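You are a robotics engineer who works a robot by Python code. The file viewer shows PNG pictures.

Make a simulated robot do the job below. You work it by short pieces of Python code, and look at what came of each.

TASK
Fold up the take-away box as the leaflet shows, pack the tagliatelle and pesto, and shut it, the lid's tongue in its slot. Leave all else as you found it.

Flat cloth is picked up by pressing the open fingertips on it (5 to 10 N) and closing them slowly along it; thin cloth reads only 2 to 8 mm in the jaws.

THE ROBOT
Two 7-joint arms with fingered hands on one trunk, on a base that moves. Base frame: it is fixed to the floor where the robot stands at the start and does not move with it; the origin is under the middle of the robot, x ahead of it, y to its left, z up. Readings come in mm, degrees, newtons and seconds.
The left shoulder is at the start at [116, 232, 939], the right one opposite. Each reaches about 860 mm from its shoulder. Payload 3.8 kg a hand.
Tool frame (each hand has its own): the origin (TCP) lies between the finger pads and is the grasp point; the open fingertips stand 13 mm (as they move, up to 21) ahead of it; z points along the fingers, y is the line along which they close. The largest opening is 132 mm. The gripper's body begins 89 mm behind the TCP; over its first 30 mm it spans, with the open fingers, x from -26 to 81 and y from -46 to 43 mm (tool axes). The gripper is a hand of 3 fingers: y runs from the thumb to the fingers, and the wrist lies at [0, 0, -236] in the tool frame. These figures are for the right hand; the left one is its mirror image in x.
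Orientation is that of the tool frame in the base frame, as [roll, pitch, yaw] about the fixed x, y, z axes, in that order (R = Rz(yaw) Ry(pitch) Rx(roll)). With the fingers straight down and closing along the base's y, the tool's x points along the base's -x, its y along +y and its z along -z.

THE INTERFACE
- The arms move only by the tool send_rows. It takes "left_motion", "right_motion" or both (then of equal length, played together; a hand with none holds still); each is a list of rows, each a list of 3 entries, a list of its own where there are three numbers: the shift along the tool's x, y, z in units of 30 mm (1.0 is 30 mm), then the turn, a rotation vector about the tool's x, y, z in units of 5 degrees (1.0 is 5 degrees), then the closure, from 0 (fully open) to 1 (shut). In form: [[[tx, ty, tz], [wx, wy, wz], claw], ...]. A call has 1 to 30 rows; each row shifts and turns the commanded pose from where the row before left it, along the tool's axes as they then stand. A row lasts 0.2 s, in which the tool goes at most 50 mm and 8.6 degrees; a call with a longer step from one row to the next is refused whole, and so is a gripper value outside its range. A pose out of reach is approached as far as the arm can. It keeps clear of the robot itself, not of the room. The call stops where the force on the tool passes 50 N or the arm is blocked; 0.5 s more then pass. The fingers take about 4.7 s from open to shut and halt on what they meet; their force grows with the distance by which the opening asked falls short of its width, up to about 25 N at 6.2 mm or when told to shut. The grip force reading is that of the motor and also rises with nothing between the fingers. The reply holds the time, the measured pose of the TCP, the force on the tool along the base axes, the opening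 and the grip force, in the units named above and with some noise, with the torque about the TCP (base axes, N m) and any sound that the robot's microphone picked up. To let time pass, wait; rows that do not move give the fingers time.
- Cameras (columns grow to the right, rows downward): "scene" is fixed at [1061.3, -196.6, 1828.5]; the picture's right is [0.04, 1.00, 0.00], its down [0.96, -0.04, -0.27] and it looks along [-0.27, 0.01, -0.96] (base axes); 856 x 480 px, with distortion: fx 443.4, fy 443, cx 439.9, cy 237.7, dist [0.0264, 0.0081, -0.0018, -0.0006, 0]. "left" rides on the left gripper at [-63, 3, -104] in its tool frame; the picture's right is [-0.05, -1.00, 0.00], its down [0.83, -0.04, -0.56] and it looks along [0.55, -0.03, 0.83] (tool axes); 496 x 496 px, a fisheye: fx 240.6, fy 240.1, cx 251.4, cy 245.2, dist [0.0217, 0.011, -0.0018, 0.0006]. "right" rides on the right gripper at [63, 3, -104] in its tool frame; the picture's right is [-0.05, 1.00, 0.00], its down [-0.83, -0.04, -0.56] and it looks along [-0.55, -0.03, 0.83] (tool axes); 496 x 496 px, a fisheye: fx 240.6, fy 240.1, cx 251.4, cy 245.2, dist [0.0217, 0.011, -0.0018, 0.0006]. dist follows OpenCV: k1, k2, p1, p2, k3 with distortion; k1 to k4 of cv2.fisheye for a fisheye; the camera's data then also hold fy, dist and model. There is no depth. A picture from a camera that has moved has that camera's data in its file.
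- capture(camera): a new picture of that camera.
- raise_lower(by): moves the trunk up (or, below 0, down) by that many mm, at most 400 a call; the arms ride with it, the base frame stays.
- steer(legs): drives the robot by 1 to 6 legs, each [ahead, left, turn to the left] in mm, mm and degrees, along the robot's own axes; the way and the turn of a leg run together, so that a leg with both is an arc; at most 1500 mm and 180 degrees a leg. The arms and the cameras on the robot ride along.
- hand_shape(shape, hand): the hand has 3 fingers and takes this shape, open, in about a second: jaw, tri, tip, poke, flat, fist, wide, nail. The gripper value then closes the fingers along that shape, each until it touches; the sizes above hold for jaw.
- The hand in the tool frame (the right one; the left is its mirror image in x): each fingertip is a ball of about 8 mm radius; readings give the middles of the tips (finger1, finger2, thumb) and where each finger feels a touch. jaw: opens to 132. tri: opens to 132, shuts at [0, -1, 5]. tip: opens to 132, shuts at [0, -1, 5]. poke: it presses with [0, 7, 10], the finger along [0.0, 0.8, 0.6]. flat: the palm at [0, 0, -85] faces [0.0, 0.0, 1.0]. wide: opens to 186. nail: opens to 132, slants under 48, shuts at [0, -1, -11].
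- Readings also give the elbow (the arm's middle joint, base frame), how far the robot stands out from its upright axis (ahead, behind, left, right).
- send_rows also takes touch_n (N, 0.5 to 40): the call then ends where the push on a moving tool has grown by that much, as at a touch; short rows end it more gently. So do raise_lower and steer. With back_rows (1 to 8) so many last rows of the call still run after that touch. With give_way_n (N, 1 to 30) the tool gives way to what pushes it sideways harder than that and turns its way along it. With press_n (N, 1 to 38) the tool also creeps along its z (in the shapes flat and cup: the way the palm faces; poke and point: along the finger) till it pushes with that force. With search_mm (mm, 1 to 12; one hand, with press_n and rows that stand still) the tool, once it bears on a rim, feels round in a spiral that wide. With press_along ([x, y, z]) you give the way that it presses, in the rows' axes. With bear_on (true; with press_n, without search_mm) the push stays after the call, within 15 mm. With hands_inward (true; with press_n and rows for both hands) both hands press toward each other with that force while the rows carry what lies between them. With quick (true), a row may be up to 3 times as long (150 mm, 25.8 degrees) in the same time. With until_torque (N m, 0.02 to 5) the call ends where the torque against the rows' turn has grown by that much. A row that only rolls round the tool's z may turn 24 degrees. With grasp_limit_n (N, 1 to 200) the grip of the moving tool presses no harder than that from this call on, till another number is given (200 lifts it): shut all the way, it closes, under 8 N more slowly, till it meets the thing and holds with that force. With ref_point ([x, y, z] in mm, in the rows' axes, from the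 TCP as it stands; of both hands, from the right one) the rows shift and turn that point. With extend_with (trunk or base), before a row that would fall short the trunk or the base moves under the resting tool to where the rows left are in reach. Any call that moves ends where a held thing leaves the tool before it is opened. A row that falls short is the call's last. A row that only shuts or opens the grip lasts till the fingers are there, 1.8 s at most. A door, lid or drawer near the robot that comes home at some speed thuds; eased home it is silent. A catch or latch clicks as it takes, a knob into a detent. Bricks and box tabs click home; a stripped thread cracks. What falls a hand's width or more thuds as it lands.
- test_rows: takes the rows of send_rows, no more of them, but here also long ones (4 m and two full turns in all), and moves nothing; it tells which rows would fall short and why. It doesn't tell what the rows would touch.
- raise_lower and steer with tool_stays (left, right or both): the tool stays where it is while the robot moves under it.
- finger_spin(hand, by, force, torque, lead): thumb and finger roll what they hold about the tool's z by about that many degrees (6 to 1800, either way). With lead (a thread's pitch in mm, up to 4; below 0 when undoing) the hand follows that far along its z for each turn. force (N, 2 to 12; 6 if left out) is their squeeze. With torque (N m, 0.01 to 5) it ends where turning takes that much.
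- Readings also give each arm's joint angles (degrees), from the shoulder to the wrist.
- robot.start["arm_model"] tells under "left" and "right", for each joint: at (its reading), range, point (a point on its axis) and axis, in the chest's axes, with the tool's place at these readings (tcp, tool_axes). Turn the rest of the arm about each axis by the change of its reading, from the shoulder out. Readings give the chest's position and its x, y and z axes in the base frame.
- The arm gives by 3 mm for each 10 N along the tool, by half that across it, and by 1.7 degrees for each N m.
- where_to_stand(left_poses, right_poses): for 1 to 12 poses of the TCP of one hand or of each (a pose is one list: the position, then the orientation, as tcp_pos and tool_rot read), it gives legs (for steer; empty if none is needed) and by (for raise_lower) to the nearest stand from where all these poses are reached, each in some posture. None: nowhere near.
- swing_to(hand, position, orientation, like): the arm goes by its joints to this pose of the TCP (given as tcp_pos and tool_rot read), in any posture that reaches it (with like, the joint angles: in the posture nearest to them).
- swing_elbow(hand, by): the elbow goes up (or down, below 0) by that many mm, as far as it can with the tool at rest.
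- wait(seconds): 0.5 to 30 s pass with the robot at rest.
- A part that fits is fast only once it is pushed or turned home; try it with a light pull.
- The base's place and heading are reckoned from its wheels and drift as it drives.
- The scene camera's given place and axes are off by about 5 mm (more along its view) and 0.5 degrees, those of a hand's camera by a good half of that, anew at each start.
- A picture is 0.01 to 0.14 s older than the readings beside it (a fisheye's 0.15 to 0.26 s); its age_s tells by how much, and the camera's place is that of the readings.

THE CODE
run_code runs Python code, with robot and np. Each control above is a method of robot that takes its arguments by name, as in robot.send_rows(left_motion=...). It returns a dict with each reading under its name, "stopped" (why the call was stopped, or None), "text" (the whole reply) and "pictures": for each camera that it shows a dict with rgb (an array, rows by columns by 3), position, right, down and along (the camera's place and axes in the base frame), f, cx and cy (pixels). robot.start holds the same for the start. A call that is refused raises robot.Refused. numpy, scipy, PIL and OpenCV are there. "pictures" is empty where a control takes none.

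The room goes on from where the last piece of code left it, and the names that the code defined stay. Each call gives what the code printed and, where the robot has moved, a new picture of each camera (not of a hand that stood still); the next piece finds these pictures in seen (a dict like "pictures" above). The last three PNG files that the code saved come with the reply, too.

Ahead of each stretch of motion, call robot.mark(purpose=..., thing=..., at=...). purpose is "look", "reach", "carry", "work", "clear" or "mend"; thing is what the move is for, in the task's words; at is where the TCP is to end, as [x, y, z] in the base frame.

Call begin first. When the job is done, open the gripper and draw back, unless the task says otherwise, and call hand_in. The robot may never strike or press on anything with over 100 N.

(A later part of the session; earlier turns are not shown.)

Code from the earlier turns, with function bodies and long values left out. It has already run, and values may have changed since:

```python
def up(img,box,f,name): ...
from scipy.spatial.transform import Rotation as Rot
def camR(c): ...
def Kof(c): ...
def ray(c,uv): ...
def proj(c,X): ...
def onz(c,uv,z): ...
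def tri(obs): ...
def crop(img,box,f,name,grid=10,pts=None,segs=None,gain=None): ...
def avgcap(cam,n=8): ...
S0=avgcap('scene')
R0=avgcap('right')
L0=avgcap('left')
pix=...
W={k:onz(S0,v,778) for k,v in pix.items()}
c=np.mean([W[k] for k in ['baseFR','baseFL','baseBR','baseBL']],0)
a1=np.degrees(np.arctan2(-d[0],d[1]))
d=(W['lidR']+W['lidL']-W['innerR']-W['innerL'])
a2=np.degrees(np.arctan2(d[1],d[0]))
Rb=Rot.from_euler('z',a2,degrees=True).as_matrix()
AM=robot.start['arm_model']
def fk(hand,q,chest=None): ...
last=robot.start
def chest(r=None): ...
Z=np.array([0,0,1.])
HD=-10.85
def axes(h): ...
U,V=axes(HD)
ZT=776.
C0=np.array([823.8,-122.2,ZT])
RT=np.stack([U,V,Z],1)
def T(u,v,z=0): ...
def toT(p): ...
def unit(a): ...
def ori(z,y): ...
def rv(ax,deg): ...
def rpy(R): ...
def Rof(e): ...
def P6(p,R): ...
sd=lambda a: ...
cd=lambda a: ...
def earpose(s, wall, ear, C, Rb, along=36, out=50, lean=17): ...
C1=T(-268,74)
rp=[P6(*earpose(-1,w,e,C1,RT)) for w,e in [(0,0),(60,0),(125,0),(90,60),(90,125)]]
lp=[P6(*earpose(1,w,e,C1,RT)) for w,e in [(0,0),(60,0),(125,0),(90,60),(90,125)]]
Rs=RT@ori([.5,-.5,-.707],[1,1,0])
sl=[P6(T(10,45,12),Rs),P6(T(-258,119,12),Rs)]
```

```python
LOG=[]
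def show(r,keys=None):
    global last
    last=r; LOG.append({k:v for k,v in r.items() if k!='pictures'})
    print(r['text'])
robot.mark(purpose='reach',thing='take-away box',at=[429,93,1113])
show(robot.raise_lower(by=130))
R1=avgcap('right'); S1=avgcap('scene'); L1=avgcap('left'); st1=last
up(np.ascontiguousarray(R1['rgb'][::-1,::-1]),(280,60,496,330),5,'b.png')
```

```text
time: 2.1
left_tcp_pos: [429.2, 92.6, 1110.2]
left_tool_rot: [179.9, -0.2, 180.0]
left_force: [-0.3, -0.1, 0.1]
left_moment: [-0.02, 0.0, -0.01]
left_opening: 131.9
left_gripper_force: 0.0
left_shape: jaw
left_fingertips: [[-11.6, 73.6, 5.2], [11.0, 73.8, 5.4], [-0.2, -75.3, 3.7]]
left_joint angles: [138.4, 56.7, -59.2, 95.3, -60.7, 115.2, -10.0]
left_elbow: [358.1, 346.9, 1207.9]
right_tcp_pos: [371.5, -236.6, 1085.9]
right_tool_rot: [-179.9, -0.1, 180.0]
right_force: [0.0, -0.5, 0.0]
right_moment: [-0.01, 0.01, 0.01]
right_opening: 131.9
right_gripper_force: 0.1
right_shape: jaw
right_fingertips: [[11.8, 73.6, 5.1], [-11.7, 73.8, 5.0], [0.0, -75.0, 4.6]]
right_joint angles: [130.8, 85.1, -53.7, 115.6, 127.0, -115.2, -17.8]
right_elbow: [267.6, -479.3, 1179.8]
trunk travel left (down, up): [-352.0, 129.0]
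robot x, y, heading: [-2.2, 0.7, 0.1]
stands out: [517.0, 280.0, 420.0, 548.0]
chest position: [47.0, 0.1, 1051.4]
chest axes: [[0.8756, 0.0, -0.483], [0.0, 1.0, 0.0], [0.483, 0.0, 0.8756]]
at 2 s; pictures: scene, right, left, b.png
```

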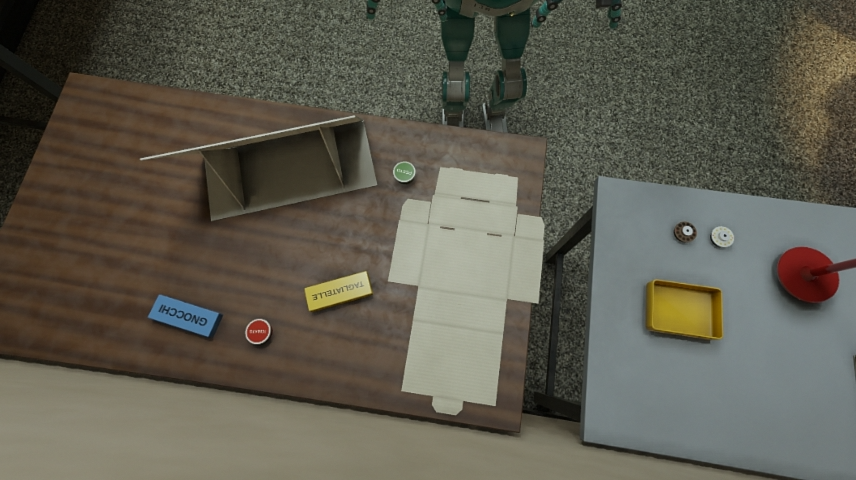

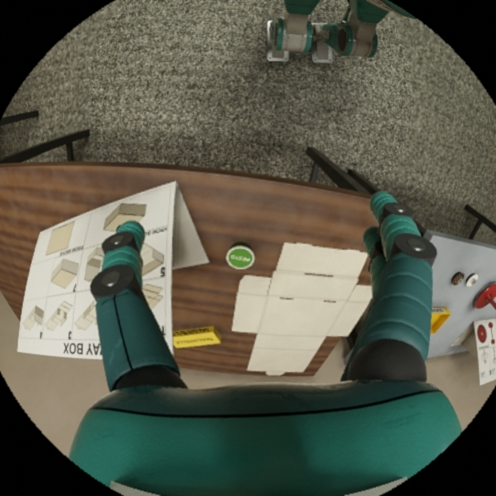

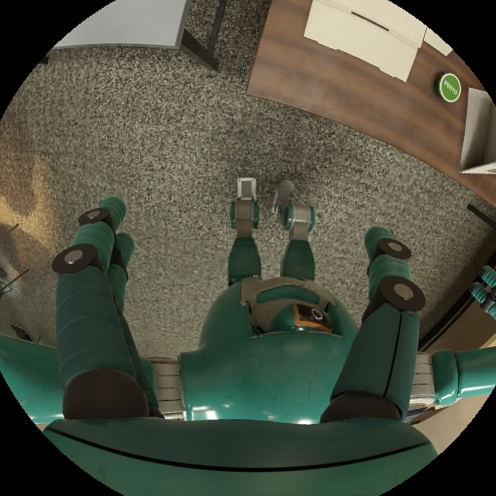

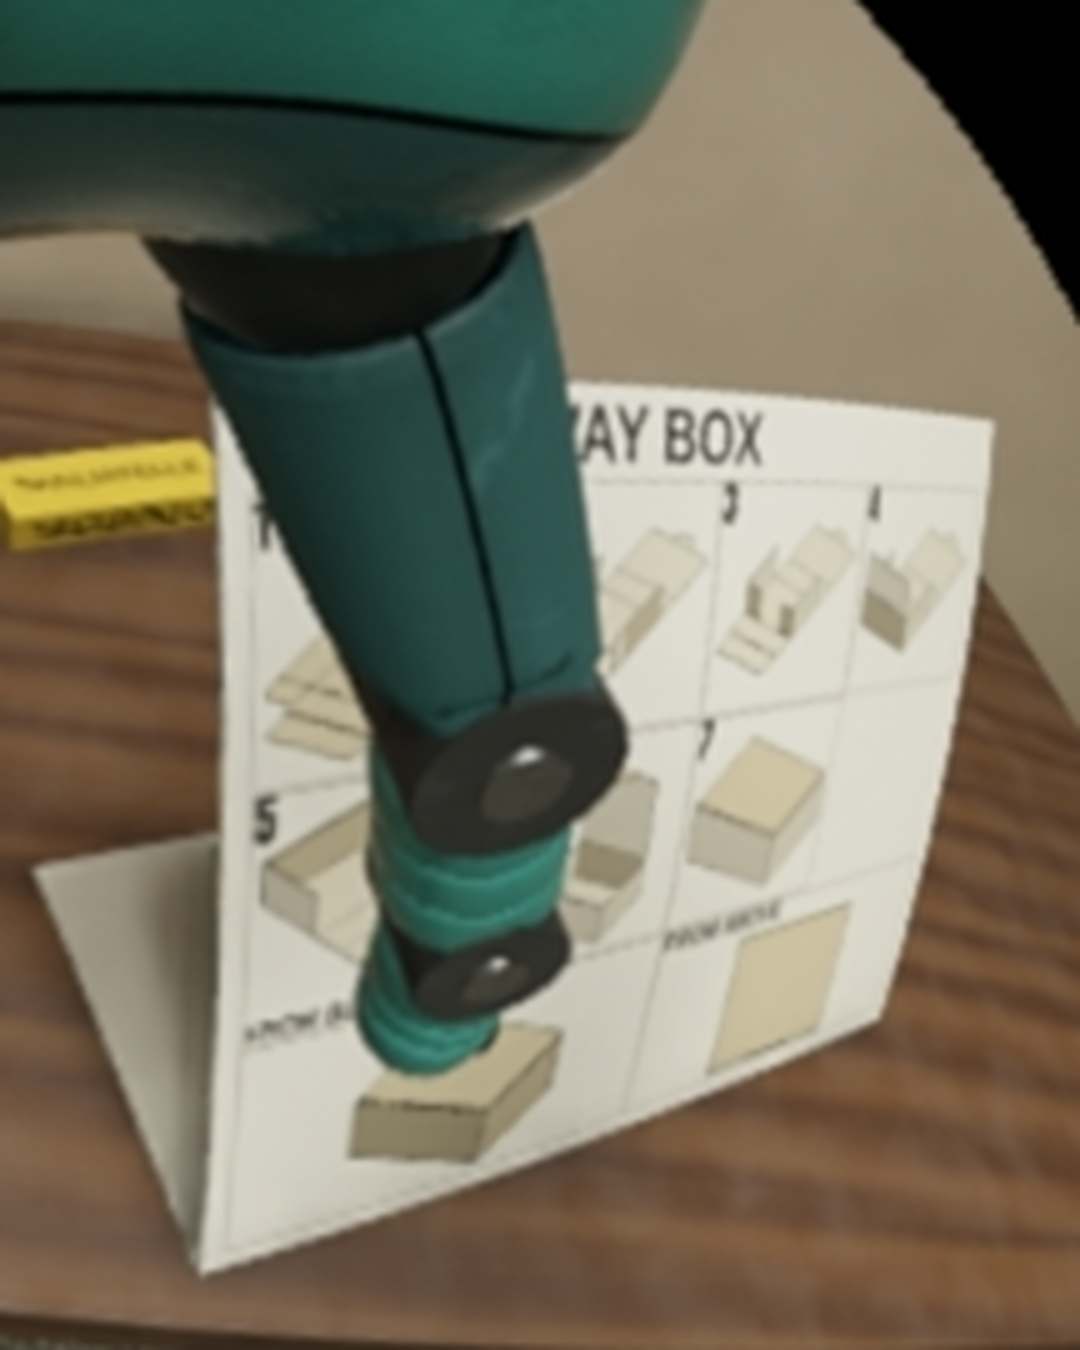

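```python
from scipy.optimize import least_squares
from scipy.ndimage import map_coordinates
CAL={'scene':np.zeros(6),'right':np.zeros(6),'left':np.zeros(6)}
def cal(c,name,d=None):
    d=CAL[name] if d is None else d
    R=camR(c); o=dict(c); o['position']=np.array(c['position'])+R@d[:3]
    R=R@Rot.from_rotvec(np.radians(d[3:])).as_matrix()
    o['right'],o['down'],o['along']=R.T; return o
def edgepts(c,A,B,inside,n,rng=3.,minc=25,ch=1):
    # returns t, uv of bright->dark edge
    img=c['rgb'].astype(float); g=(img[...,ch]/255)**2.2*255; out=[]
    for t in np.linspace(.12,.88,n):
        X=A+(B-A)*t; p=proj(c,X); tg=unit(proj(c,X+unit(B-A))-p); nn=np.array([-tg[1],tg[0]])
        if nn@(proj(c,X+inside)-p)>0: nn=-nn
        H,Wd=g.shape
        if not(6<p[0]<Wd-7 and 6<p[1]<H-7): continue
        if c['model']=='fisheye' and np.hypot(p[0]-c['cx'],p[1]-c['cy'])>272: continue
        s=np.arange(-rng-1.5,rng+1.51,.25); q=p+s[:,None]*nn
        pr=map_coordinates(g,[q[:,1],q[:,0]],order=1)
        rr=map_coordinates(img[...,0]-img[...,1],[q[:,1],q[:,0]],order=1)
        if rr.min()<-9: continue
        if pr[0]-pr[-1]<minc: continue
        gr=-np.gradient(pr); i=np.argmax(gr); w=np.clip(gr-.2*gr[i],0,None)*(abs(s-s[i])<2)
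        out.append((t,p+nn*(w@s)/w.sum()))
    return out
D0=dict(inner=-236.3,iw=101.,fw=107.3,ear=-138.5,earw=179.2,side=180.7,sb=77.7,lw=106.6,lid=318.,tgw=34.2,tg=350.,tab=-238.7)
def outline(D):
    E=[]
    for s in (1,-1):
        E+=[((D['inner'],0),(D['inner'],s*40),(1,0)),((D['inner'],s*78),(D['inner'],s*100),(1,0)),((D['tab'],s*44),(D['tab'],s*73),(1,0)),
            ((-234,s*D['iw']),(-165,s*D['iw']),(0,-s)),((-156,s*D['fw']),(-143,s*D['fw']),(0,-s)),
            ((D['ear'],s*114),(D['ear'],s*167),(1,0)),((-116,s*D['earw']),(-83,s*D['earw']),(0,-s)),
            ((-76,s*D['side']),(76,s*D['side']),(0,-s)),((D['sb'],s*112),(D['sb'],s*180),(-1,0)),
            ((84,s*D['lw']),(316,s*D['lw']),(0,-s)),((D['lid'],s*38),(D['lid'],s*105),(-1,0)),
            ((321,s*D['tgw']),(335,s*D['tgw']),(0,-s)),((D['tg'],0),(D['tg'],s*20),(-1,0))]
    return E
views=[(S0,'scene'),(R0,'right'),(L0,'left'),(R1,'right'),(L1,'left')]
keys=list(D0)
x=np.r_[np.zeros(18),823.8,-122.2,778,-10.85,[D0[k] for k in keys]]
def unpack(x):
    cl={'scene':x[:6],'right':x[6:12],'left':x[12:18]}; Rb=rv(Z,x[21]); D=dict(zip(keys,x[22:]))
    E=[(x[18:21]+Rb@[a[0],a[1],0],x[18:21]+Rb@[b[0],b[1],0],Rb@[i[0],i[1],0]) for a,b,i in outline(D)]
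    return cl,E
for it,rng in enumerate((5,3,2,2)):
    cl,E=unpack(x); obs=[]
    for vi,(c,nm) in enumerate(views):
        cc=cal(c,nm,cl[nm]); o=[]
        for ei,(A,B,I) in enumerate(E):
            for t,uv in edgepts(cc,A,B,I,max(2,int(np.linalg.norm(B-A)/12)),rng): o.append((ei,t,uv[0],uv[1]))
        obs.append(np.array(o))
    def res(x):
        cl,E=unpack(x); A=np.array([e[0] for e in E]);B=np.array([e[1] for e in E]); r=[]
        for (c,nm),o in zip(views,obs):
            cc=cal(c,nm,cl[nm]); i=o[:,0].astype(int); X=A[i]+(B[i]-A[i])*o[:,1:2]
            p=proj(cc,X); tg=proj(cc,X+(B[i]-A[i])*.01)-p; tg/=np.linalg.norm(tg,axis=1)[:,None]
            d=o[:,2:]-p; r.append((d[:,0]*tg[:,1]-d[:,1]*tg[:,0])/.5)
        r.append(x[:18]/np.r_[4,4,8,.4,.4,.4,2,2,3,.25,.25,.25,2,2,3,.25,.25,.25]); r.append((x[22:]-[D0[k] for k in keys])/5)
        return np.concatenate(r)
    sol=least_squares(res,x,loss='soft_l1'); x=sol.x
    print([len(o) for o in obs],np.std(sol.fun)*.5)
np.set_printoptions(precision=2)
sg=np.sqrt(np.diag(np.linalg.inv(sol.jac.T@sol.jac)))
print(x[:18].reshape(3,6)); print(x[18:22],sg[18:22]); print(dict(zip(keys,x[22:].round(1))))
xcal=x.copy(); CAL.update(unpack(x)[0])
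```

```text
[130, 52, 16, 114, 30] 0.48763577011223186
[130, 54, 15, 126, 29] 0.34842528599677264
[130, 55, 15, 128, 29] 0.31801440664021075
[130, 54, 15, 128, 29] 0.26657928570814854
[[ -0.48   1.47 -14.08  -0.28  -0.07   0.28]
 [ -1.04  -0.43  -6.56   0.19   0.39   0.08]
 [ -1.07  -1.48   1.41  -0.21  -0.21  -0.27]]
[ 832.28 -124.17  778.03  -11.13] [3.59 2.42 2.97 0.21]
{'inner': np.float64(-238.6), 'iw': np.float64(103.3), 'fw': np.float64(108.8), 'ear': np.float64(-139.7), 'earw': np.float64(180.8), 'side': np.float64(182.7), 'sb': np.float64(78.1), 'lw': np.float64(107.3), 'lid': np.float64(321.2), 'tgw': np.float64(34.2), 'tg': np.float64(353.1), 'tab': np.float64(-241.6)}
at 2 s; pictures: none, as the robot has not moved
```

```python
np.set_printoptions(precision=1)
HD=-11.1; U,V=axes(HD); ZT=776.; C0=np.array([831.,-124.,ZT]); RT=np.stack([U,V,Z],1)
Sc=cal(S0,'scene')
for k,v in {'t0':(546,137.5),'t1':(519.5,431.5),'t2':(70,73)}.items(): print(k,toT(onz(Sc,v,776)))
print(toT(onz(cal(L0,'left'),(243,91),776)))
tgt=T(-745,50)[:2]-np.array(last['robot x, y, heading'][:2])
leg=rv(Z,5.6)[:2,:2]@tgt; print(leg)
robot.mark(purpose='reach',thing='take-away box',at=[545,77,1110])
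show(robot.steer(legs=[[float(leg[0]),float(leg[1]),-11.2]]))
R2=avgcap('right'); S2=avgcap('scene'); L2=avgcap('left'); st2=last
```

```text
t0 [-361.5  165.     0. ]
t1 [367.9 167.2   0. ]
t2 [ -357.5 -1129.2     0. ]
[-364.3  166.9    0. ]
[104.6  78.4]
time: 3.9
left_tcp_pos: [549.3, 74.7, 1110.7]
left_tool_rot: [180.0, -0.1, 168.4]
left_force: [-0.4, 0.8, 0.6]
left_moment: [-0.02, 0.05, 0.02]
left_opening: 131.9
left_gripper_force: 0.0
left_shape: jaw
left_fingertips: [[-11.6, 73.6, 5.2], [11.0, 73.8, 5.4], [-0.2, -75.3, 3.7]]
left_joint angles: [138.5, 56.7, -59.2, 95.3, -60.7, 115.3, -10.0]
left_elbow: [527.7, 338.5, 1206.7]
right_tcp_pos: [427.4, -237.6, 1086.7]
right_tool_rot: [-179.9, 0.1, 168.4]
right_force: [-0.4, 0.5, -0.1]
right_moment: [0.02, 0.01, -0.01]
right_opening: 131.9
right_gripper_force: 0.0
right_shape: jaw
right_fingertips: [[11.8, 73.6, 5.1], [-11.7, 73.8, 5.0], [0.0, -75.0, 4.6]]
right_joint angles: [130.9, 85.1, -53.7, 115.6, 127.0, -115.2, -17.7]
right_elbow: [280.4, -456.7, 1178.6]
trunk travel left (down, up): [-352.0, 129.0]
robot x, y, heading: [109.8, 72.0, -11.5]
stands out: [517.0, 280.0, 420.0, 548.0]
chest position: [155.3, 60.4, 1051.9]
chest axes: [[0.8579, -0.1751, -0.4831], [0.1999, 0.9798, -0.0002], [0.4734, -0.0963, 0.8756]]
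at 4 s; pictures: scene, right, left
```

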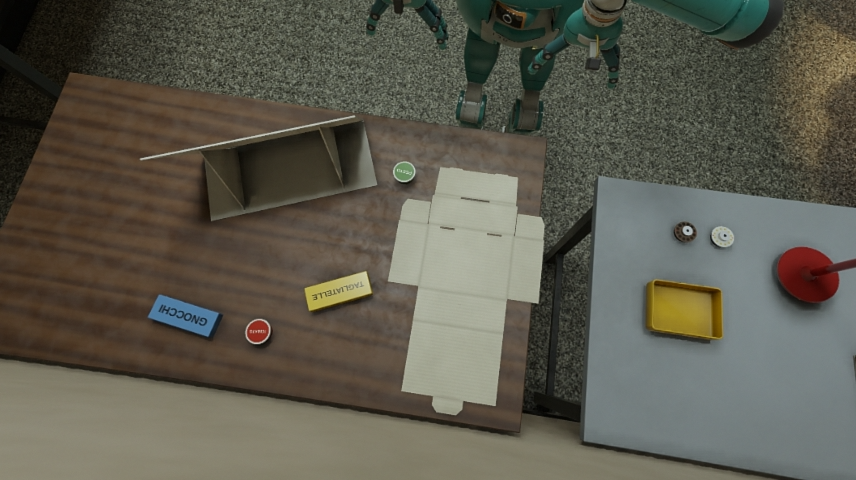

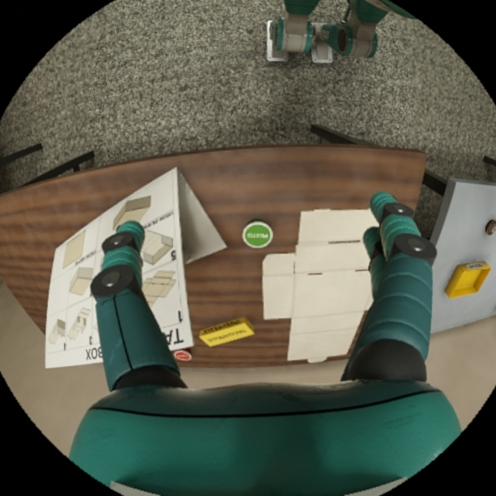

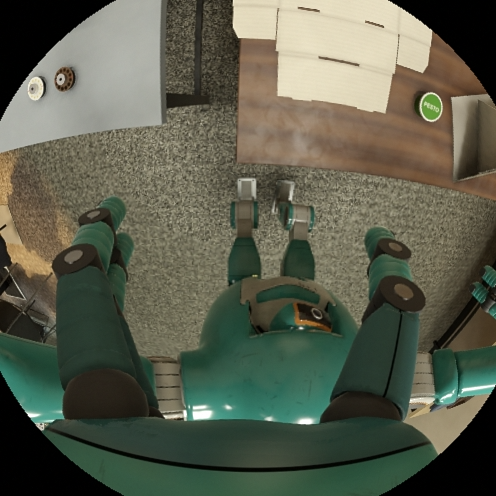

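```python
from scipy.spatial.transform import Slerp
def meas(h,r=None):
    r=r or last; return np.array(r[h+'_tcp_pos'],float),Rof(r[h+'_tool_rot'])
CMD={h:meas(h) for h in ('left','right')}; CLAW={'left':0.,'right':0.}
def claw(op): return float(np.clip(1-op/132,0,1))
def dense(wps,n=40):
    ps=[];Rs=[]
    for (p0,R0_),(p1,R1_) in zip(wps[:-1],wps[1:]):
        w=Rot.from_matrix(R0_.T@R1_).as_rotvec()
        for t in np.linspace(0,1,n,endpoint=False):
            ps.append(p0+(p1-p0)*t); Rs.append(R0_@Rot.from_rotvec(w*t).as_matrix())
    ps.append(wps[-1][0]);Rs.append(wps[-1][1]); return np.array(ps),Rot.from_matrix(np.array(Rs))
def path(h,wps,mm=35,dg=7,n=None,ease=True,smooth=0,start=None):
    ps,Rs=dense([start or CMD[h]]+[(np.array(p,float),R) for p,R in wps])
    c=np.maximum(np.linalg.norm(np.diff(ps,axis=0),axis=1)/mm,np.degrees((Rs[:-1].inv()*Rs[1:]).magnitude())/dg)+1e-9
    s=np.r_[0,np.cumsum(c)]
    if n is None: n=int(np.ceil(s[-1]+(1.2 if ease else 0)))
    w=np.ones(n)
    if ease and n>3: w[0]=w[-1]=.4
    ss=np.clip(np.cumsum(w)/w.sum()*s[-1],0,s[-1]); sl=Slerp(s,Rs)
    pp=np.stack([np.interp(ss,s,ps[:,k]) for k in range(3)],1); pp=np.vstack([ps[0],pp])
    for k in range(smooth): pp[1:-1]=.25*pp[:-2]+.5*pp[1:-1]+.25*pp[2:]
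    return list(zip(pp[1:],sl(ss).as_matrix()))
def rows(h,poses,cl=None,start=None):
    p,R=start or CMD[h]; out=[]
    cl=CLAW[h] if cl is None else cl
    cl=list(cl) if np.ndim(cl) else [cl]*len(poses)
    for (p1,R1_),c in zip(poses,cl):
        out.append([[float(a) for a in R.T@(p1-p)/30],[float(a) for a in np.degrees(Rot.from_matrix(R.T@R1_).as_rotvec())/5],float(c)]); p,R=p1,R1_
    return out
def brief(r):
    global last
    last=r; LOG.append({k:v for k,v in r.items() if k!='pictures'})
    known=('time','left_','right_','trunk','robot x','stands','chest')
    print('t',r['time'],'stopped:',r['stopped'],[l for l in r['text'].split('\n') if not l.startswith(known)],'chest',r['chest position'])
    for h in ('left','right'):
        p,R=meas(h,r); e=np.degrees(Rot.from_matrix(R@CMD[h][1].T).as_rotvec())
        ex={k:v for k,v in r.items() if k.startswith(h) and k[len(h)+1:] not in('tcp_pos','tool_rot','force','moment','opening','gripper_force','shape','fingertips','joint angles','elbow')}
        print(' ',h,'T',toT(p),'err',(p-CMD[h][0])@RT,e@RT,'F',np.array(r[h+'_force'])@RT,'M',r[h+'_moment'],'op',r[h+'_opening'],r[h+'_gripper_force'],'\n     q',r[h+'_joint angles'],'elbowT',toT(r[h+'_elbow']),'tips',r[h+'_fingertips'],ex)
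def go(left=None,right=None,cl=None,cr=None,test=False,**kw):
    a={}
    if left is not None: a['left_motion']=rows('left',left,cl)
    if right is not None: a['right_motion']=rows('right',right,cr)
    if test:
        print(len(left or right),robot.test_rows(**a)['text']); return
    r=robot.send_rows(**a,**kw)
    for h,ps in (('left',left),('right',right)):
        if ps is None: continue
        CLAW[h]=a[h+'_motion'][-1][2]
        CMD[h]=meas(h,r) if (r['stopped'] or 'press_n' in kw or 'give_way_n' in kw) else ps[-1]
    brief(r); return r
def mark(purpose,thing,at): robot.mark(purpose=purpose,thing=thing,at=[float(round(a)) for a in at])
def tipsof(op):
    y=op/2+8; z=np.interp(op,[0,20,40,66,90,110,132],[5,9,12,13,12,9.5,5])
    return np.array([[12,y,z],[-12,y,z],[0,-y-1,z-1]])
def presspose(ctr,yaw,lean,tips,h=0):
    # contacts' line along y (yaw in table axes); lean>0: wrist toward the robot
    R=RT@rv(Z,yaw)@rv([0,1,0],-lean)@ori([0,0,-1],[0,1,0])
    for k in range(3):
        w=tips@R.T; i=np.argmin(w[:2,2]); d=w[i]-w[2]
        R=rv(np.cross(d,Z),-np.degrees(np.arcsin(d[2]/np.linalg.norm(d))))@R
    w=tips@R.T
    return ctr+Z*(8+h)-(w[i]+w[2])/2,R
pl=presspose(T(43,20,2),-22,45,tipsof(84),h=22)
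C1=T(-269,74)
pe,Re_=earpose(-1,0,0,C1,RT); pr=(pe-Re_[:,2]*75,Re_)
Rp=path('right',[(T(-425,-170,110),Slerp([0,1],Rot.from_matrix([CMD['right'][1],Re_]))(.65).as_matrix()),pr],smooth=2)
Lp=path('left',[pl],n=len(Rp))
go(Lp,Rp,claw(84),claw(36),test=True)
print(toT(pl[0]),toT(pr[0]))
go(left=[pl,presspose(T(43,20,2),-22,45,tipsof(84),h=-5),presspose(T(43-269,94,2),-22,-10,tipsof(84))],test=True)
```

```text
15 right hand would fall short: row 12, 13, 14, 15 (row 12: joint 3, 5 at its end (1 is at the shoulder); short by 19.0 mm and 6.0 degrees; another posture of the arm reaches the last pose; with extend_with the robot looks for a place from which the rows are in reach)
left fingertips at the last pose, as now bent (base frame): [[924.0, -56.0, 833.0], [910.0, -45.0, 817.0], [836.0, -174.0, 812.0]]
right fingertips at the last pose, as now bent (base frame): [[393.0, -187.0, 851.0], [414.0, -198.0, 851.0], [403.0, -193.0, 702.0]]
[39.1 20.9 44.6] [-405.9 -154.7    1. ]
3 every row is in reach
left fingertips at the last pose, as now bent (base frame): [[674.0, 70.0, 795.0], [654.0, 83.0, 799.0], [583.0, -48.0, 793.0]]
at 4 s; pictures: scene
```

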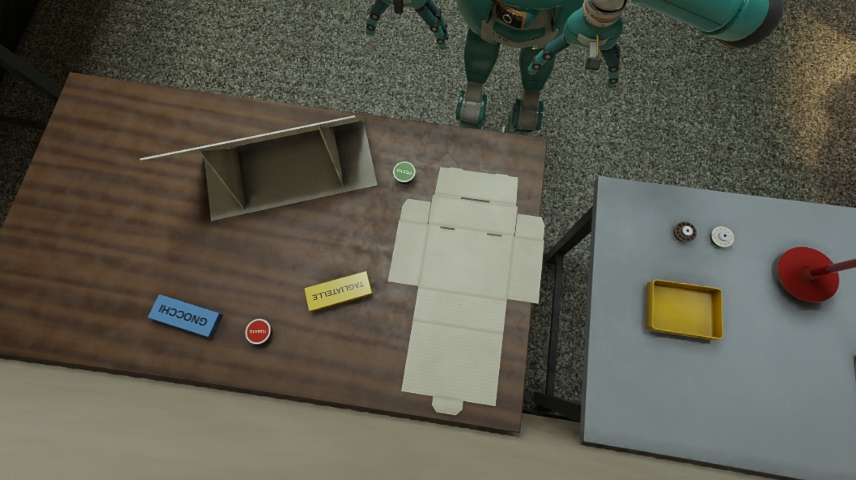

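```python
def rodr(a,t):
    K=np.array([[0,-a[2],a[1]],[a[2],0,-a[0]],[-a[1],a[0],0]]); return np.eye(3)+np.sin(t)*K+(1-np.cos(t))*K@K
MD={h:dict(P=np.array(AM[h]['point']),A=np.array([unit(a) for a in AM[h]['axis']]),at=np.array(AM[h]['at']),rg=np.array(AM[h]['range']),tcp=np.array(AM[h]['tcp']),R=np.array(AM[h]['tool_axes']).T) for h in AM if h in('left','right')}
def fkj(h,q,ch):
    m=MD[h]; t,R=ch[0].copy(),ch[1].copy(); pts=[];ax=[]
    for i in range(7):
        p=m['P'][i]; pts.append(R@p+t); ax.append(R@m['A'][i]); Ri=rodr(m['A'][i],np.radians(q[i]-m['at'][i]))
        t=R@(p-Ri@p)+t; R=R@Ri
    return R@m['tcp']+t,R@m['R'],np.array(pts),np.array(ax)
def swivel(h,pts):
    d=unit(pts[5]-pts[1]); e=pts[3]-pts[1]; dn=unit(-Z+d*d[2]); o=np.cross(d,dn)*(1 if h=='left' else -1)
    return np.degrees(np.arctan2(e@o,e@dn))
def ik(h,p,R,q0,sw,ch=None,it=40):
    ch=ch or chest(); q=np.array(q0,float)
    for k in range(it):
        t,Rt,pts,ax=fkj(h,q,ch); s0=swivel(h,pts)
        e=np.r_[(p-t)/200,Rot.from_matrix(R@Rt.T).as_rotvec(),np.radians((sw-s0+180)%360-180)]
        if np.abs(e).max()<2e-3: break
        J=np.zeros((7,7)); J[:3]=np.cross(ax,t-pts).T/200; J[3:6]=ax.T
        for j in range(4):
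            pp=pts.copy(); pp[j+1:]+=np.cross(ax[j],pts[j+1:]-pts[j])*1e-4; J[6,j]=np.radians(swivel(h,pp)-s0)/1e-4
        dq=J.T@np.linalg.solve(J@J.T+1e-4*np.eye(7),e); dq*=min(1,.4/np.abs(dq).max()); q+=np.degrees(dq)
    return q,np.abs(e).max(),pts
wrap=lambda q:(np.array(q)+180)%360-180
for h,s in (('right',-1),('left',1)):
  for sw in (30,60,90,120):
    q=last[h+'_joint angles']; print(h,sw)
    for w in (90,130,90,60,30,15,0):
        q,e,pts=ik(h,*earpose(s,w,0,C1,RT),q,sw)
        if w in(130,90,30,0): print('  ',w,wrap(q),round(e,3),toT(pts[3]))
print([swivel(h,fkj(h,last[h+'_joint angles'],chest())[2]) for h in ('left','right')])
```

```text
right 30
   90 [  67.2   16.1  -29.4  141.9   38.6 -148.   -14.1] 0.0 [-441.6 -200.4   29.6]
   130 [  71.3   -1.4  -49.8  112.2  -21.6 -163.2  -59.4] 0.001 [-459.8  -93.9   32. ]
   90 [  67.2   16.1  -29.4  141.9   38.5 -148.   -14.2] 0.0 [-441.6 -200.5   29.6]
   30 [ 18.1  26.4  13.6 140.   78.8 -82.8 -48.3] 0.0 [-694.5 -334.2  -26.2]
   0 [  9.7  18.4  13.3 118.9 107.3 -73.7 -77.6] 0.002 [-750.2 -297.2  -33.1]
right 60
   90 [  83.2   38.1  -45.4  142.7   64.7 -124.6   12.3] 0.001 [-380.8 -285.2  133.7]
   130 [  91.    12.   -64.5  112.9   59.4 -152.9   10.4] 0.001 [-375.8 -129.6  120.9]
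   90 [  83.2   38.2  -45.4  142.8   64.7 -124.5   12.3] 0.001 [-380.8 -285.4  134. ]
   30 [ 14.3  53.4   2.1 139.8  85.1 -54.1 -44. ] 0.0 [-684.2 -446.8   64.7]
   0 [  7.7  43.2  -3.3 118.7 128.  -49.9 -91.6] 0.0 [-733.3 -409.2   30.8]
right 90
   90 [108.6  53.1 -71.7 143.6  73.8 -96.7  23.4] 0.001 [-358.1 -316.8  278. ]
   130 [ 113.3   19.   -82.9  113.3   84.1 -127.8   23.4] 0.001 [-336.5 -129.3  243.3]
   90 [108.6  53.1 -71.7 143.6  73.8 -96.8  23.4] 0.001 [-358.  -316.6  278.1]
   30 [ 18.3  80.3 -13.9 140.   92.1 -25.2 -42.9] 0.0 [-635.4 -503.9  188.2]
   0 [  14.7   67.2  -24.6  119.2  166.8  -35.1 -124.7] 0.0 [-668.8 -480.4  117.5]
right 120
   90 [ 141.3   53.6 -106.   143.6   77.   -67.9   30.8] 0.0 [-377.5 -282.3  423.7]
   130 [ 136.6   17.8 -102.4  113.3   98.1 -101.4   22.8] 0.001 [-352.8  -92.1  365.4]
   90 [ 141.3   53.6 -106.   143.6   77.   -67.9   30.8] 0.0 [-377.5 -282.3  423.7]
   30 [ 82.1 100.  -91.7 142.3  63.2   4.  -10.9] 0.002 [-558.5 -493.   310.9]
   0 [ 46.   84.7 -69.1 120.5  33.7  40.1  12.1] 0.0 [-572.5 -494.   203.3]
left 30
   90 [  63.    22.3  -21.5  147.3 -136.   148.4  163.1] 0.001 [-449.4  341.8   24.8]
   130 [ 67.6   4.8 -47.5 121.4 151.  164.8 110.6] 0.0 [-458.7  231.2   18.5]
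   90 [  63.    22.3  -21.5  147.3 -136.   148.4  163.1] 0.0 [-449.4  341.8   24.8]
   30 [ 16.   25.2  24.5 136.9 -93.8  88.9 125.8] 0.001 [-702.8  436.2  -24.9]
   0 [ 10.3  16.9  23.2 115.4 -69.8  82.9 102.3] 0.001 [-743.9  396.1  -34.7]
left 60
   90 [  76.5   46.7  -37.7  148.1 -113.2  123.6 -172.7] 0.0 [-402.7  437.   130.5]
   130 [  87.5   19.6  -63.   122.2 -118.2  154.6 -167.6] 0.002 [-371.4  273.7  112.6]
   90 [  76.5   46.7  -37.7  148.1 -113.2  123.6 -172.7] 0.0 [-402.6  436.9  130.5]
   30 [  7.2  50.8  13.8 136.4 -84.8  60.  125.4] 0.0 [-714.4  546.5   66.6]
   0 [  4.3  40.6   6.5 115.  -50.4  60.   88.5] 0.0 [-746.8  505.7   30.8]
left 90
   90 [ 103.2   64.3  -67.7  149.1 -106.3   95.4 -162. ] 0.0 [-385.6  472.5  277.2]
   130 [ 111.    27.3  -83.1  122.7  -95.9  128.  -154.6] 0.002 [-328.5  274.3  242.1]
   90 [ 103.2   64.3  -67.7  149.1 -106.3   95.3 -162. ] 0.001 [-385.8  472.7  277.5]
   30 [  1.4  77.4   4.4 136.  -69.4  32.  116.5] 0.0 [-679.6  608.5  190.8]
   0 [  5.6  64.9 -11.9 115.1 -18.7  45.   61.5] 0.001 [-698.   581.9  119.6]
left 120
   90 [ 142.6   64.4 -111.7  149.1 -106.3   66.4 -153.6] 0.0 [-399.9  434.9  426. ]
   130 [ 135.7   25.5 -104.5  122.5  -84.2  100.4 -154.5] 0.0 [-341.9  231.5  371.1]
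   90 [ 142.6   64.5 -111.8  149.1 -106.4   66.4 -153.6] 0.001 [-400.1  435.3  426.1]
   30 [-169.7  115.7  156.3  133.5   -4.8   14.2   49.9] 0.001 [-608.4  600.   320.8]
   0 [-153.5  133.3  130.2  108.6   17.3   49.3   25.6] 0.001 [-612.   589.1  217.5]
[np.float64(87.01181001886076), np.float64(81.60278792491697)]
at 4 s; pictures: none, as the robot has not moved
```

```python
X,e=tri([(cal(S2,'scene'),(506,18)),(cal(L2,'left'),(317,316))]); print('chest lens',toT(X),e)
X,e=tri([(cal(S2,'scene'),(512,47)),(cal(L2,'left'),(279,277))]); print('belly',toT(X),e)
def wallpush(s,w,phi,C,Rb,tip,u=-76,r=55,off=9,yaw=0):
    # tip centre on the outer side of a side wall at angle w; hand pitched phi below the horizontal
    d=np.array([0,s*cd(w),sd(w)]); n=np.array([0,s*sd(w),-cd(w)])
    X=np.array([u,s*108,1.])+d*r+n*off
    R=Rb@rv(Z,yaw)@rv([1,0,0],-s*(90-phi))@ori([0,0,-1],[0,1,0])
    return C+Rb@X-R@tip,R
C1=T(-302,74); th=tipsof(56)[2]
pr=wallpush(-1,0,25,C1,RT,th,r=115,off=15)
print(toT(pr[0]),pr[1].T@RT)
Rp=path('right',[(T(-390,-160,110),wallpush(-1,0,45,C1,RT,th)[1]),pr],smooth=2,n=16)
Lp=path('left',[pl],n=len(Rp))
go(Lp,Rp,claw(84),claw(56),test=True)
go(right=Rp+[wallpush(-1,w,f,C1,RT,th) for w,f in [(0,25),(30,30),(60,42),(90,55),(135,70),(100,80),(135,90)]],test=True)
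```

```text
chest lens [-571.7   13.1  170.3] [array([ 1. , -1.7]), array([ 1. , -2.1])]
belly [-680.6   50.9  -57.8] [array([ 0.6, -1.6]), array([ 0.4, -1.6])]
[-378.  -143.9   24.4] [[-1.   0.   0. ]
 [-0.   0.4  0.9]
 [-0.   0.9 -0.4]]
16 right hand would fall short: row 15 (row 15: joint 5 at its end (1 is at the shoulder); short by 15.0 mm and 4.0 degrees; another posture of the arm reaches the last pose; with extend_with the robot looks for a place from which the rows are in reach)
left fingertips at the last pose, as now bent (base frame): [[924.0, -56.0, 833.0], [911.0, -45.0, 817.0], [836.0, -175.0, 812.0]]
right fingertips at the last pose, as now bent (base frame): [[426.0, -154.0, 865.0], [450.0, -159.0, 865.0], [425.0, -219.0, 731.0]]
23 right hand would fall short: row 15 (row 15: joint 5 at its end (1 is at the shoulder); short by 15.0 mm and 4.0 degrees; another posture of the arm reaches the last pose; with extend_with the robot looks for a place from which the rows are in reach)
right fingertips at the last pose, as now bent (base frame): [[468.0, 59.0, 829.0], [491.0, 55.0, 829.0], [451.0, -89.0, 830.0]]
at 4 s; pictures: scene
```

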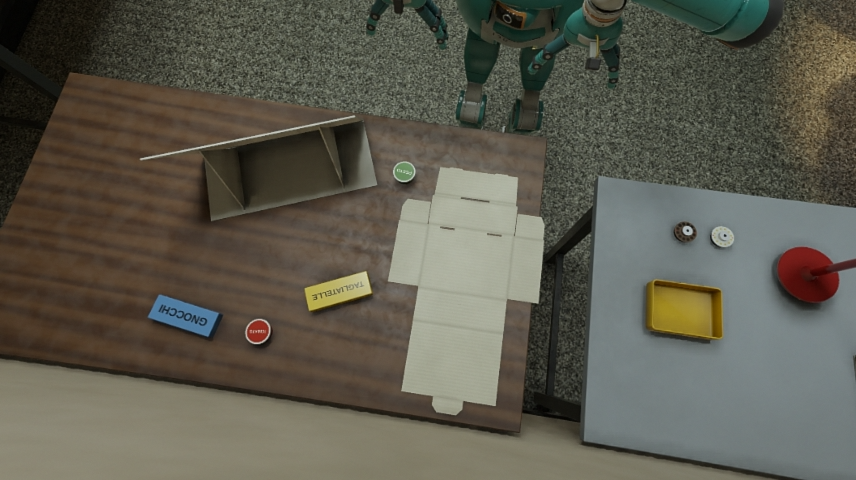

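```python
for phi,yaw in [(25,0),(30,0),(35,0),(30,-10),(30,10)]:
    pr=wallpush(-1,0,phi,C1,RT,th,r=115,off=15,yaw=yaw)
    for sw in (50,70,85):
        q,e,pts=ik('right',*pr,[15,60,0,120,120,-45,-80],sw); print('   ',sw,wrap(q),toT(pts[3]))
    Rp=path('right',[pr],n=14)
    print(phi,yaw,robot.test_rows(right_motion=rows('right',Rp+[wallpush(-1,0,phi,C1,RT,th,r=58,off=22,yaw=yaw)]))['text'].split('\n')[0])
```

```text
50 [ 21.3  46.6  13.5 118.5 109.7 -84.  -63.8] [-656.8 -422.2   37.2]
    70 [ 18.3  63.    4.1 118.3 120.9 -67.9 -71.6] [-653.4 -474.2  107.3]
    85 [ 18.4  75.4  -4.5 118.4 131.9 -57.2 -80.5] [-639.1 -498.2  166.3]
25 0 every row is in reach
    50 [ 22.8  47.8  12.9 121.3 105.7 -84.7 -59.3] [-648.  -425.6   41.6]
    70 [ 19.9  64.4   3.8 121.1 116.1 -67.9 -65.9] [-645.  -477.   113.8]
    85 [ 20.   77.   -4.5 121.2 126.4 -56.3 -73.8] [-631.9 -499.9  174.8]
30 0 every row is in reach
    50 [ 24.7  49.   11.9 124.  101.8 -86.  -54.7] [-637.4 -428.3   45.9]
    70 [ 22.   65.8   3.  123.8 111.3 -68.4 -60. ] [-634.9 -479.1  120.2]
    85 [ 22.4  78.6  -5.3 123.8 120.7 -56.2 -66.7] [-622.9 -500.8  182.9]
35 0 every row is in reach
    50 [ 16.9  45.8  16.1 127.4 100.3 -78.1 -52.7] [-680.3 -422.6   37. ]
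    70 [ 12.7  62.7   8.5 127.2 109.9 -60.2 -57.9] [-677.2 -477.   111. ]
    85 [ 10.8  75.6   2.4 127.1 120.  -47.5 -65.2] [-663.  -502.3  173.5]
30 -10 right hand would fall short: row 13 (row 13: joint 5 at its end (1 is at the shoulder); short by 5.0 mm and 1.0 degrees; another posture of the arm reaches the last pose; with extend_with the robot looks for a place from which the rows are in reach)
    50 [ 29.   49.3   8.7 115.4 109.7 -91.6 -65.2] [-615.1 -424.9   47. ]
    70 [ 27.9  65.5  -2.3 115.3 120.3 -75.7 -72.6] [-611.5 -473.4  116.9]
    85 [ 30.4  77.6 -13.1 115.5 130.4 -65.  -80.6] [-599.2 -494.3  176.1]
30 10 every row is in reach
at 4 s; pictures: scene
```

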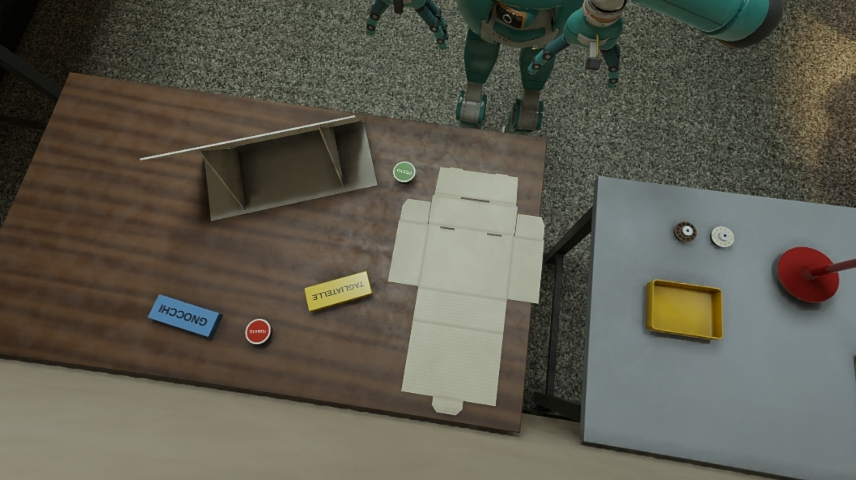

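```python
pr=wallpush(-1,0,32,C1,RT,th,u=-80,r=120,off=-28)
Rp=path('right',[pr],n=16); Lp=path('left',[pl],n=16)
print(robot.test_rows(left_motion=rows('left',Lp),right_motion=rows('right',Rp))['text'].split('\n')[0])
mark('reach','take-away box',pl[0])
r=go(Lp,Rp,claw(84),claw(56))
R3=avgcap('right'); S3=avgcap('scene'); L3=avgcap('left'); st3=last
```

```text
every row is in reach
t 7.5 stopped: None ["left joints allow a turn about the tool's z of: [130.0, -250.0]", "right joints allow a turn about the tool's z of: [270.0, -70.0]"] chest [155.1, 60.4, 1051.9]
  left T [38.5 20.2 45.5] err [-0.5 -0.7  0.9] [0.3 0.4 0.1] F [-0.3  1.1 -0.7] M [-0.01, 0.01, 0.0] op 81.7 0.0 
     q [114.8, 29.4, -85.5, 55.9, -118.9, 46.0, -46.3] elbowT [-327.8  279.7  261.4] tips [[-11.9, 49.7, 4.6], [12.1, 49.6, 5.1], [0.5, -50.7, 4.0]] {"left joints allow a turn about the tool's z of": [130.0, -250.0]}
  right T [-381.9 -142.6   67.7] err [0.1 1.7 1.2] [ 0.   0.2 -0.2] F [ 0.  -0.2  0.4] M [0.01, -0.01, 0.02] op 55.6 0.1 
     q [82.3, 108.0, -79.2, 128.3, 161.4, -39.9, -100.3] elbowT [-587.7 -497.9  343.8] tips [[11.9, 35.9, 5.3], [-12.2, 35.9, 5.0], [0.1, -37.5, 3.7]] {"right joints allow a turn about the tool's z of": [270.0, -70.0]}
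at 7 s; pictures: scene, right, left
```

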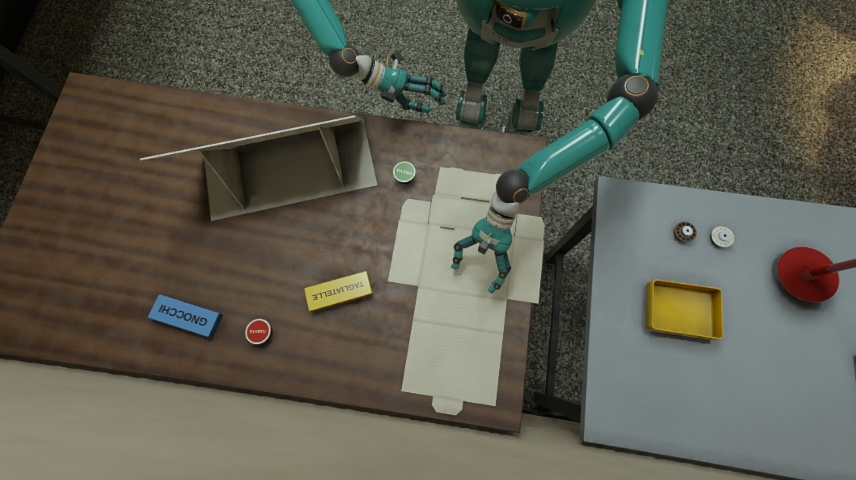

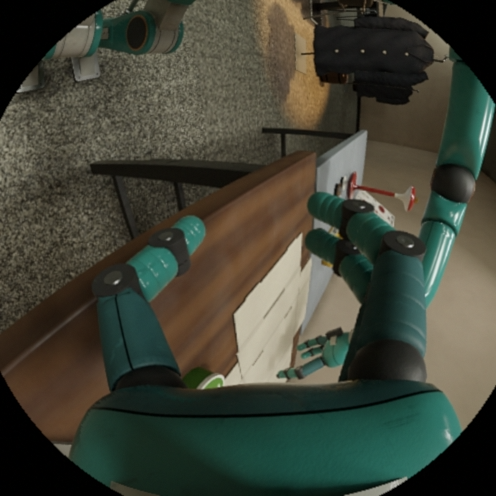

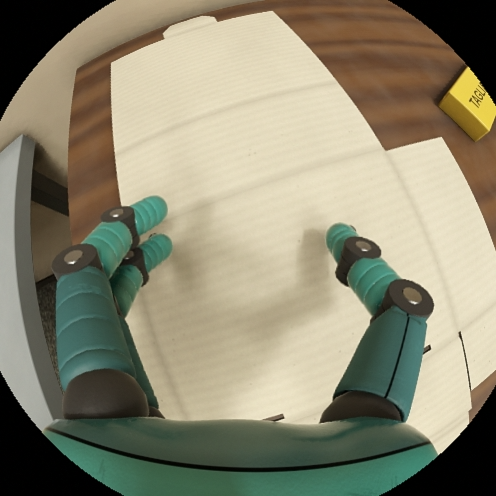

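```python
def moved(c,o):
    # old frame -> present odometry frame
    R=rv(Z,o[2]); d=dict(c); d['position']=R@(np.array(c['position'])-[600,0,0])+[600+o[0],o[1],0]
    for k in('right','down','along'): d[k]=R@np.array(c[k])
    return d
views=[(S0,'scene',1),(R0,'right',1),(L0,'left',1),(R1,'right',1),(L1,'left',1),(R2,'right',0),(L2,'left',0),(R3,'right',0),(L3,'left',0)]
nv=len(views); nd=len(keys)
x=np.r_[xcal,np.zeros(3),np.zeros(6*(nv-1))]
def camv(x,vi):
    c,nm,old=views[vi]; cl,_=None,None
    d={'scene':x[:6],'right':x[6:12],'left':x[12:18]}[nm].copy()
    if vi: d+=x[25+nd+6*(vi-1):25+nd+6*vi]
    cc=cal(c,nm,d); return moved(cc,x[22+nd:25+nd]) if old else cc
for it,rng in enumerate((7,4,2.5,2)):
    cl,E=unpack(x); obs=[]
    for vi in range(nv):
        cc=camv(x,vi); o=[]
        for ei,(A,B,I) in enumerate(E):
            for t,uv in edgepts(cc,A,B,I,max(2,int(np.linalg.norm(B-A)/12)),rng if vi>4 else 2): o.append((ei,t,uv[0],uv[1]))
        obs.append(np.array(o))
    def res(x):
        cl,E=unpack(x); A=np.array([e[0] for e in E]);B=np.array([e[1] for e in E]); r=[]
        for vi,o in enumerate(obs):
            cc=camv(x,vi); i=o[:,0].astype(int); X=A[i]+(B[i]-A[i])*o[:,1:2]
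            p=proj(cc,X); tg=proj(cc,X+(B[i]-A[i])*.01)-p; tg/=np.linalg.norm(tg,axis=1)[:,None]
            d=o[:,2:]-p; r.append((d[:,0]*tg[:,1]-d[:,1]*tg[:,0])/.5)
        r.append(x[:18]/np.r_[4,4,8,.4,.4,.4,2,2,3,.25,.25,.25,2,2,3,.25,.25,.25]); r.append((x[22:22+nd]-[D0[k] for k in keys])/8)
        r.append(x[22+nd:25+nd]/[4,4,.4]); r.append((x[25+nd:].reshape(-1,6)/[.5,.5,.5,.08,.08,.08]).ravel())
        return np.concatenate(r)
    sol=least_squares(res,x,loss='soft_l1',max_nfev=12); x=sol.x
    print([len(o) for o in obs],np.std(sol.fun)*.5)
np.set_printoptions(precision=2)
sg=np.sqrt(np.diag(np.linalg.inv(sol.jac.T@sol.jac)))
print(x[:18].reshape(3,6)); print(x[18:22],sg[18:22]); print(dict(zip(keys,map(float,x[22:22+nd].round(1)))),x[22+nd:25+nd])
xcal2=x.copy(); CAL.update(unpack(x)[0]); ODO=x[22+nd:25+nd].copy()
np.set_printoptions(precision=1)
crop(R3['rgb'],(70,170,450,410),3.5,'a.png',grid=20)
crop(S3['rgb'],(320,40,460,130),9,'b.png',grid=10)
```

```text
[130, 54, 15, 128, 29, 76, 40, 60, 71] 0.7454981498169646
[130, 55, 15, 127, 29, 96, 40, 52, 73] 0.3234705396996634
[130, 55, 16, 126, 29, 96, 40, 55, 73] 0.28288857424732555
[130, 55, 16, 126, 29, 96, 40, 57, 73] 0.2719941169033918
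[[ -1.49   0.64 -11.13  -0.03  -0.2    0.39]
 [ -1.53  -0.24  -8.07  -0.01   0.18   0.16]
 [  2.26   0.1    1.55  -0.2   -0.02   0.07]]
[ 829.23 -125.78  784.66  -11.13] [3.45 1.34 1.29 0.1 ]
{'inner': -236.8, 'iw': 102.3, 'fw': 107.9, 'ear': -138.7, 'earw': 179.3, 'side': 181.2, 'sb': 77.8, 'lw': 106.3, 'lid': 318.9, 'tgw': 34.0, 'tg': 350.6, 'tab': -239.8} [1.45 1.81 0.08]
at 7 s; pictures: a.png, b.png
```

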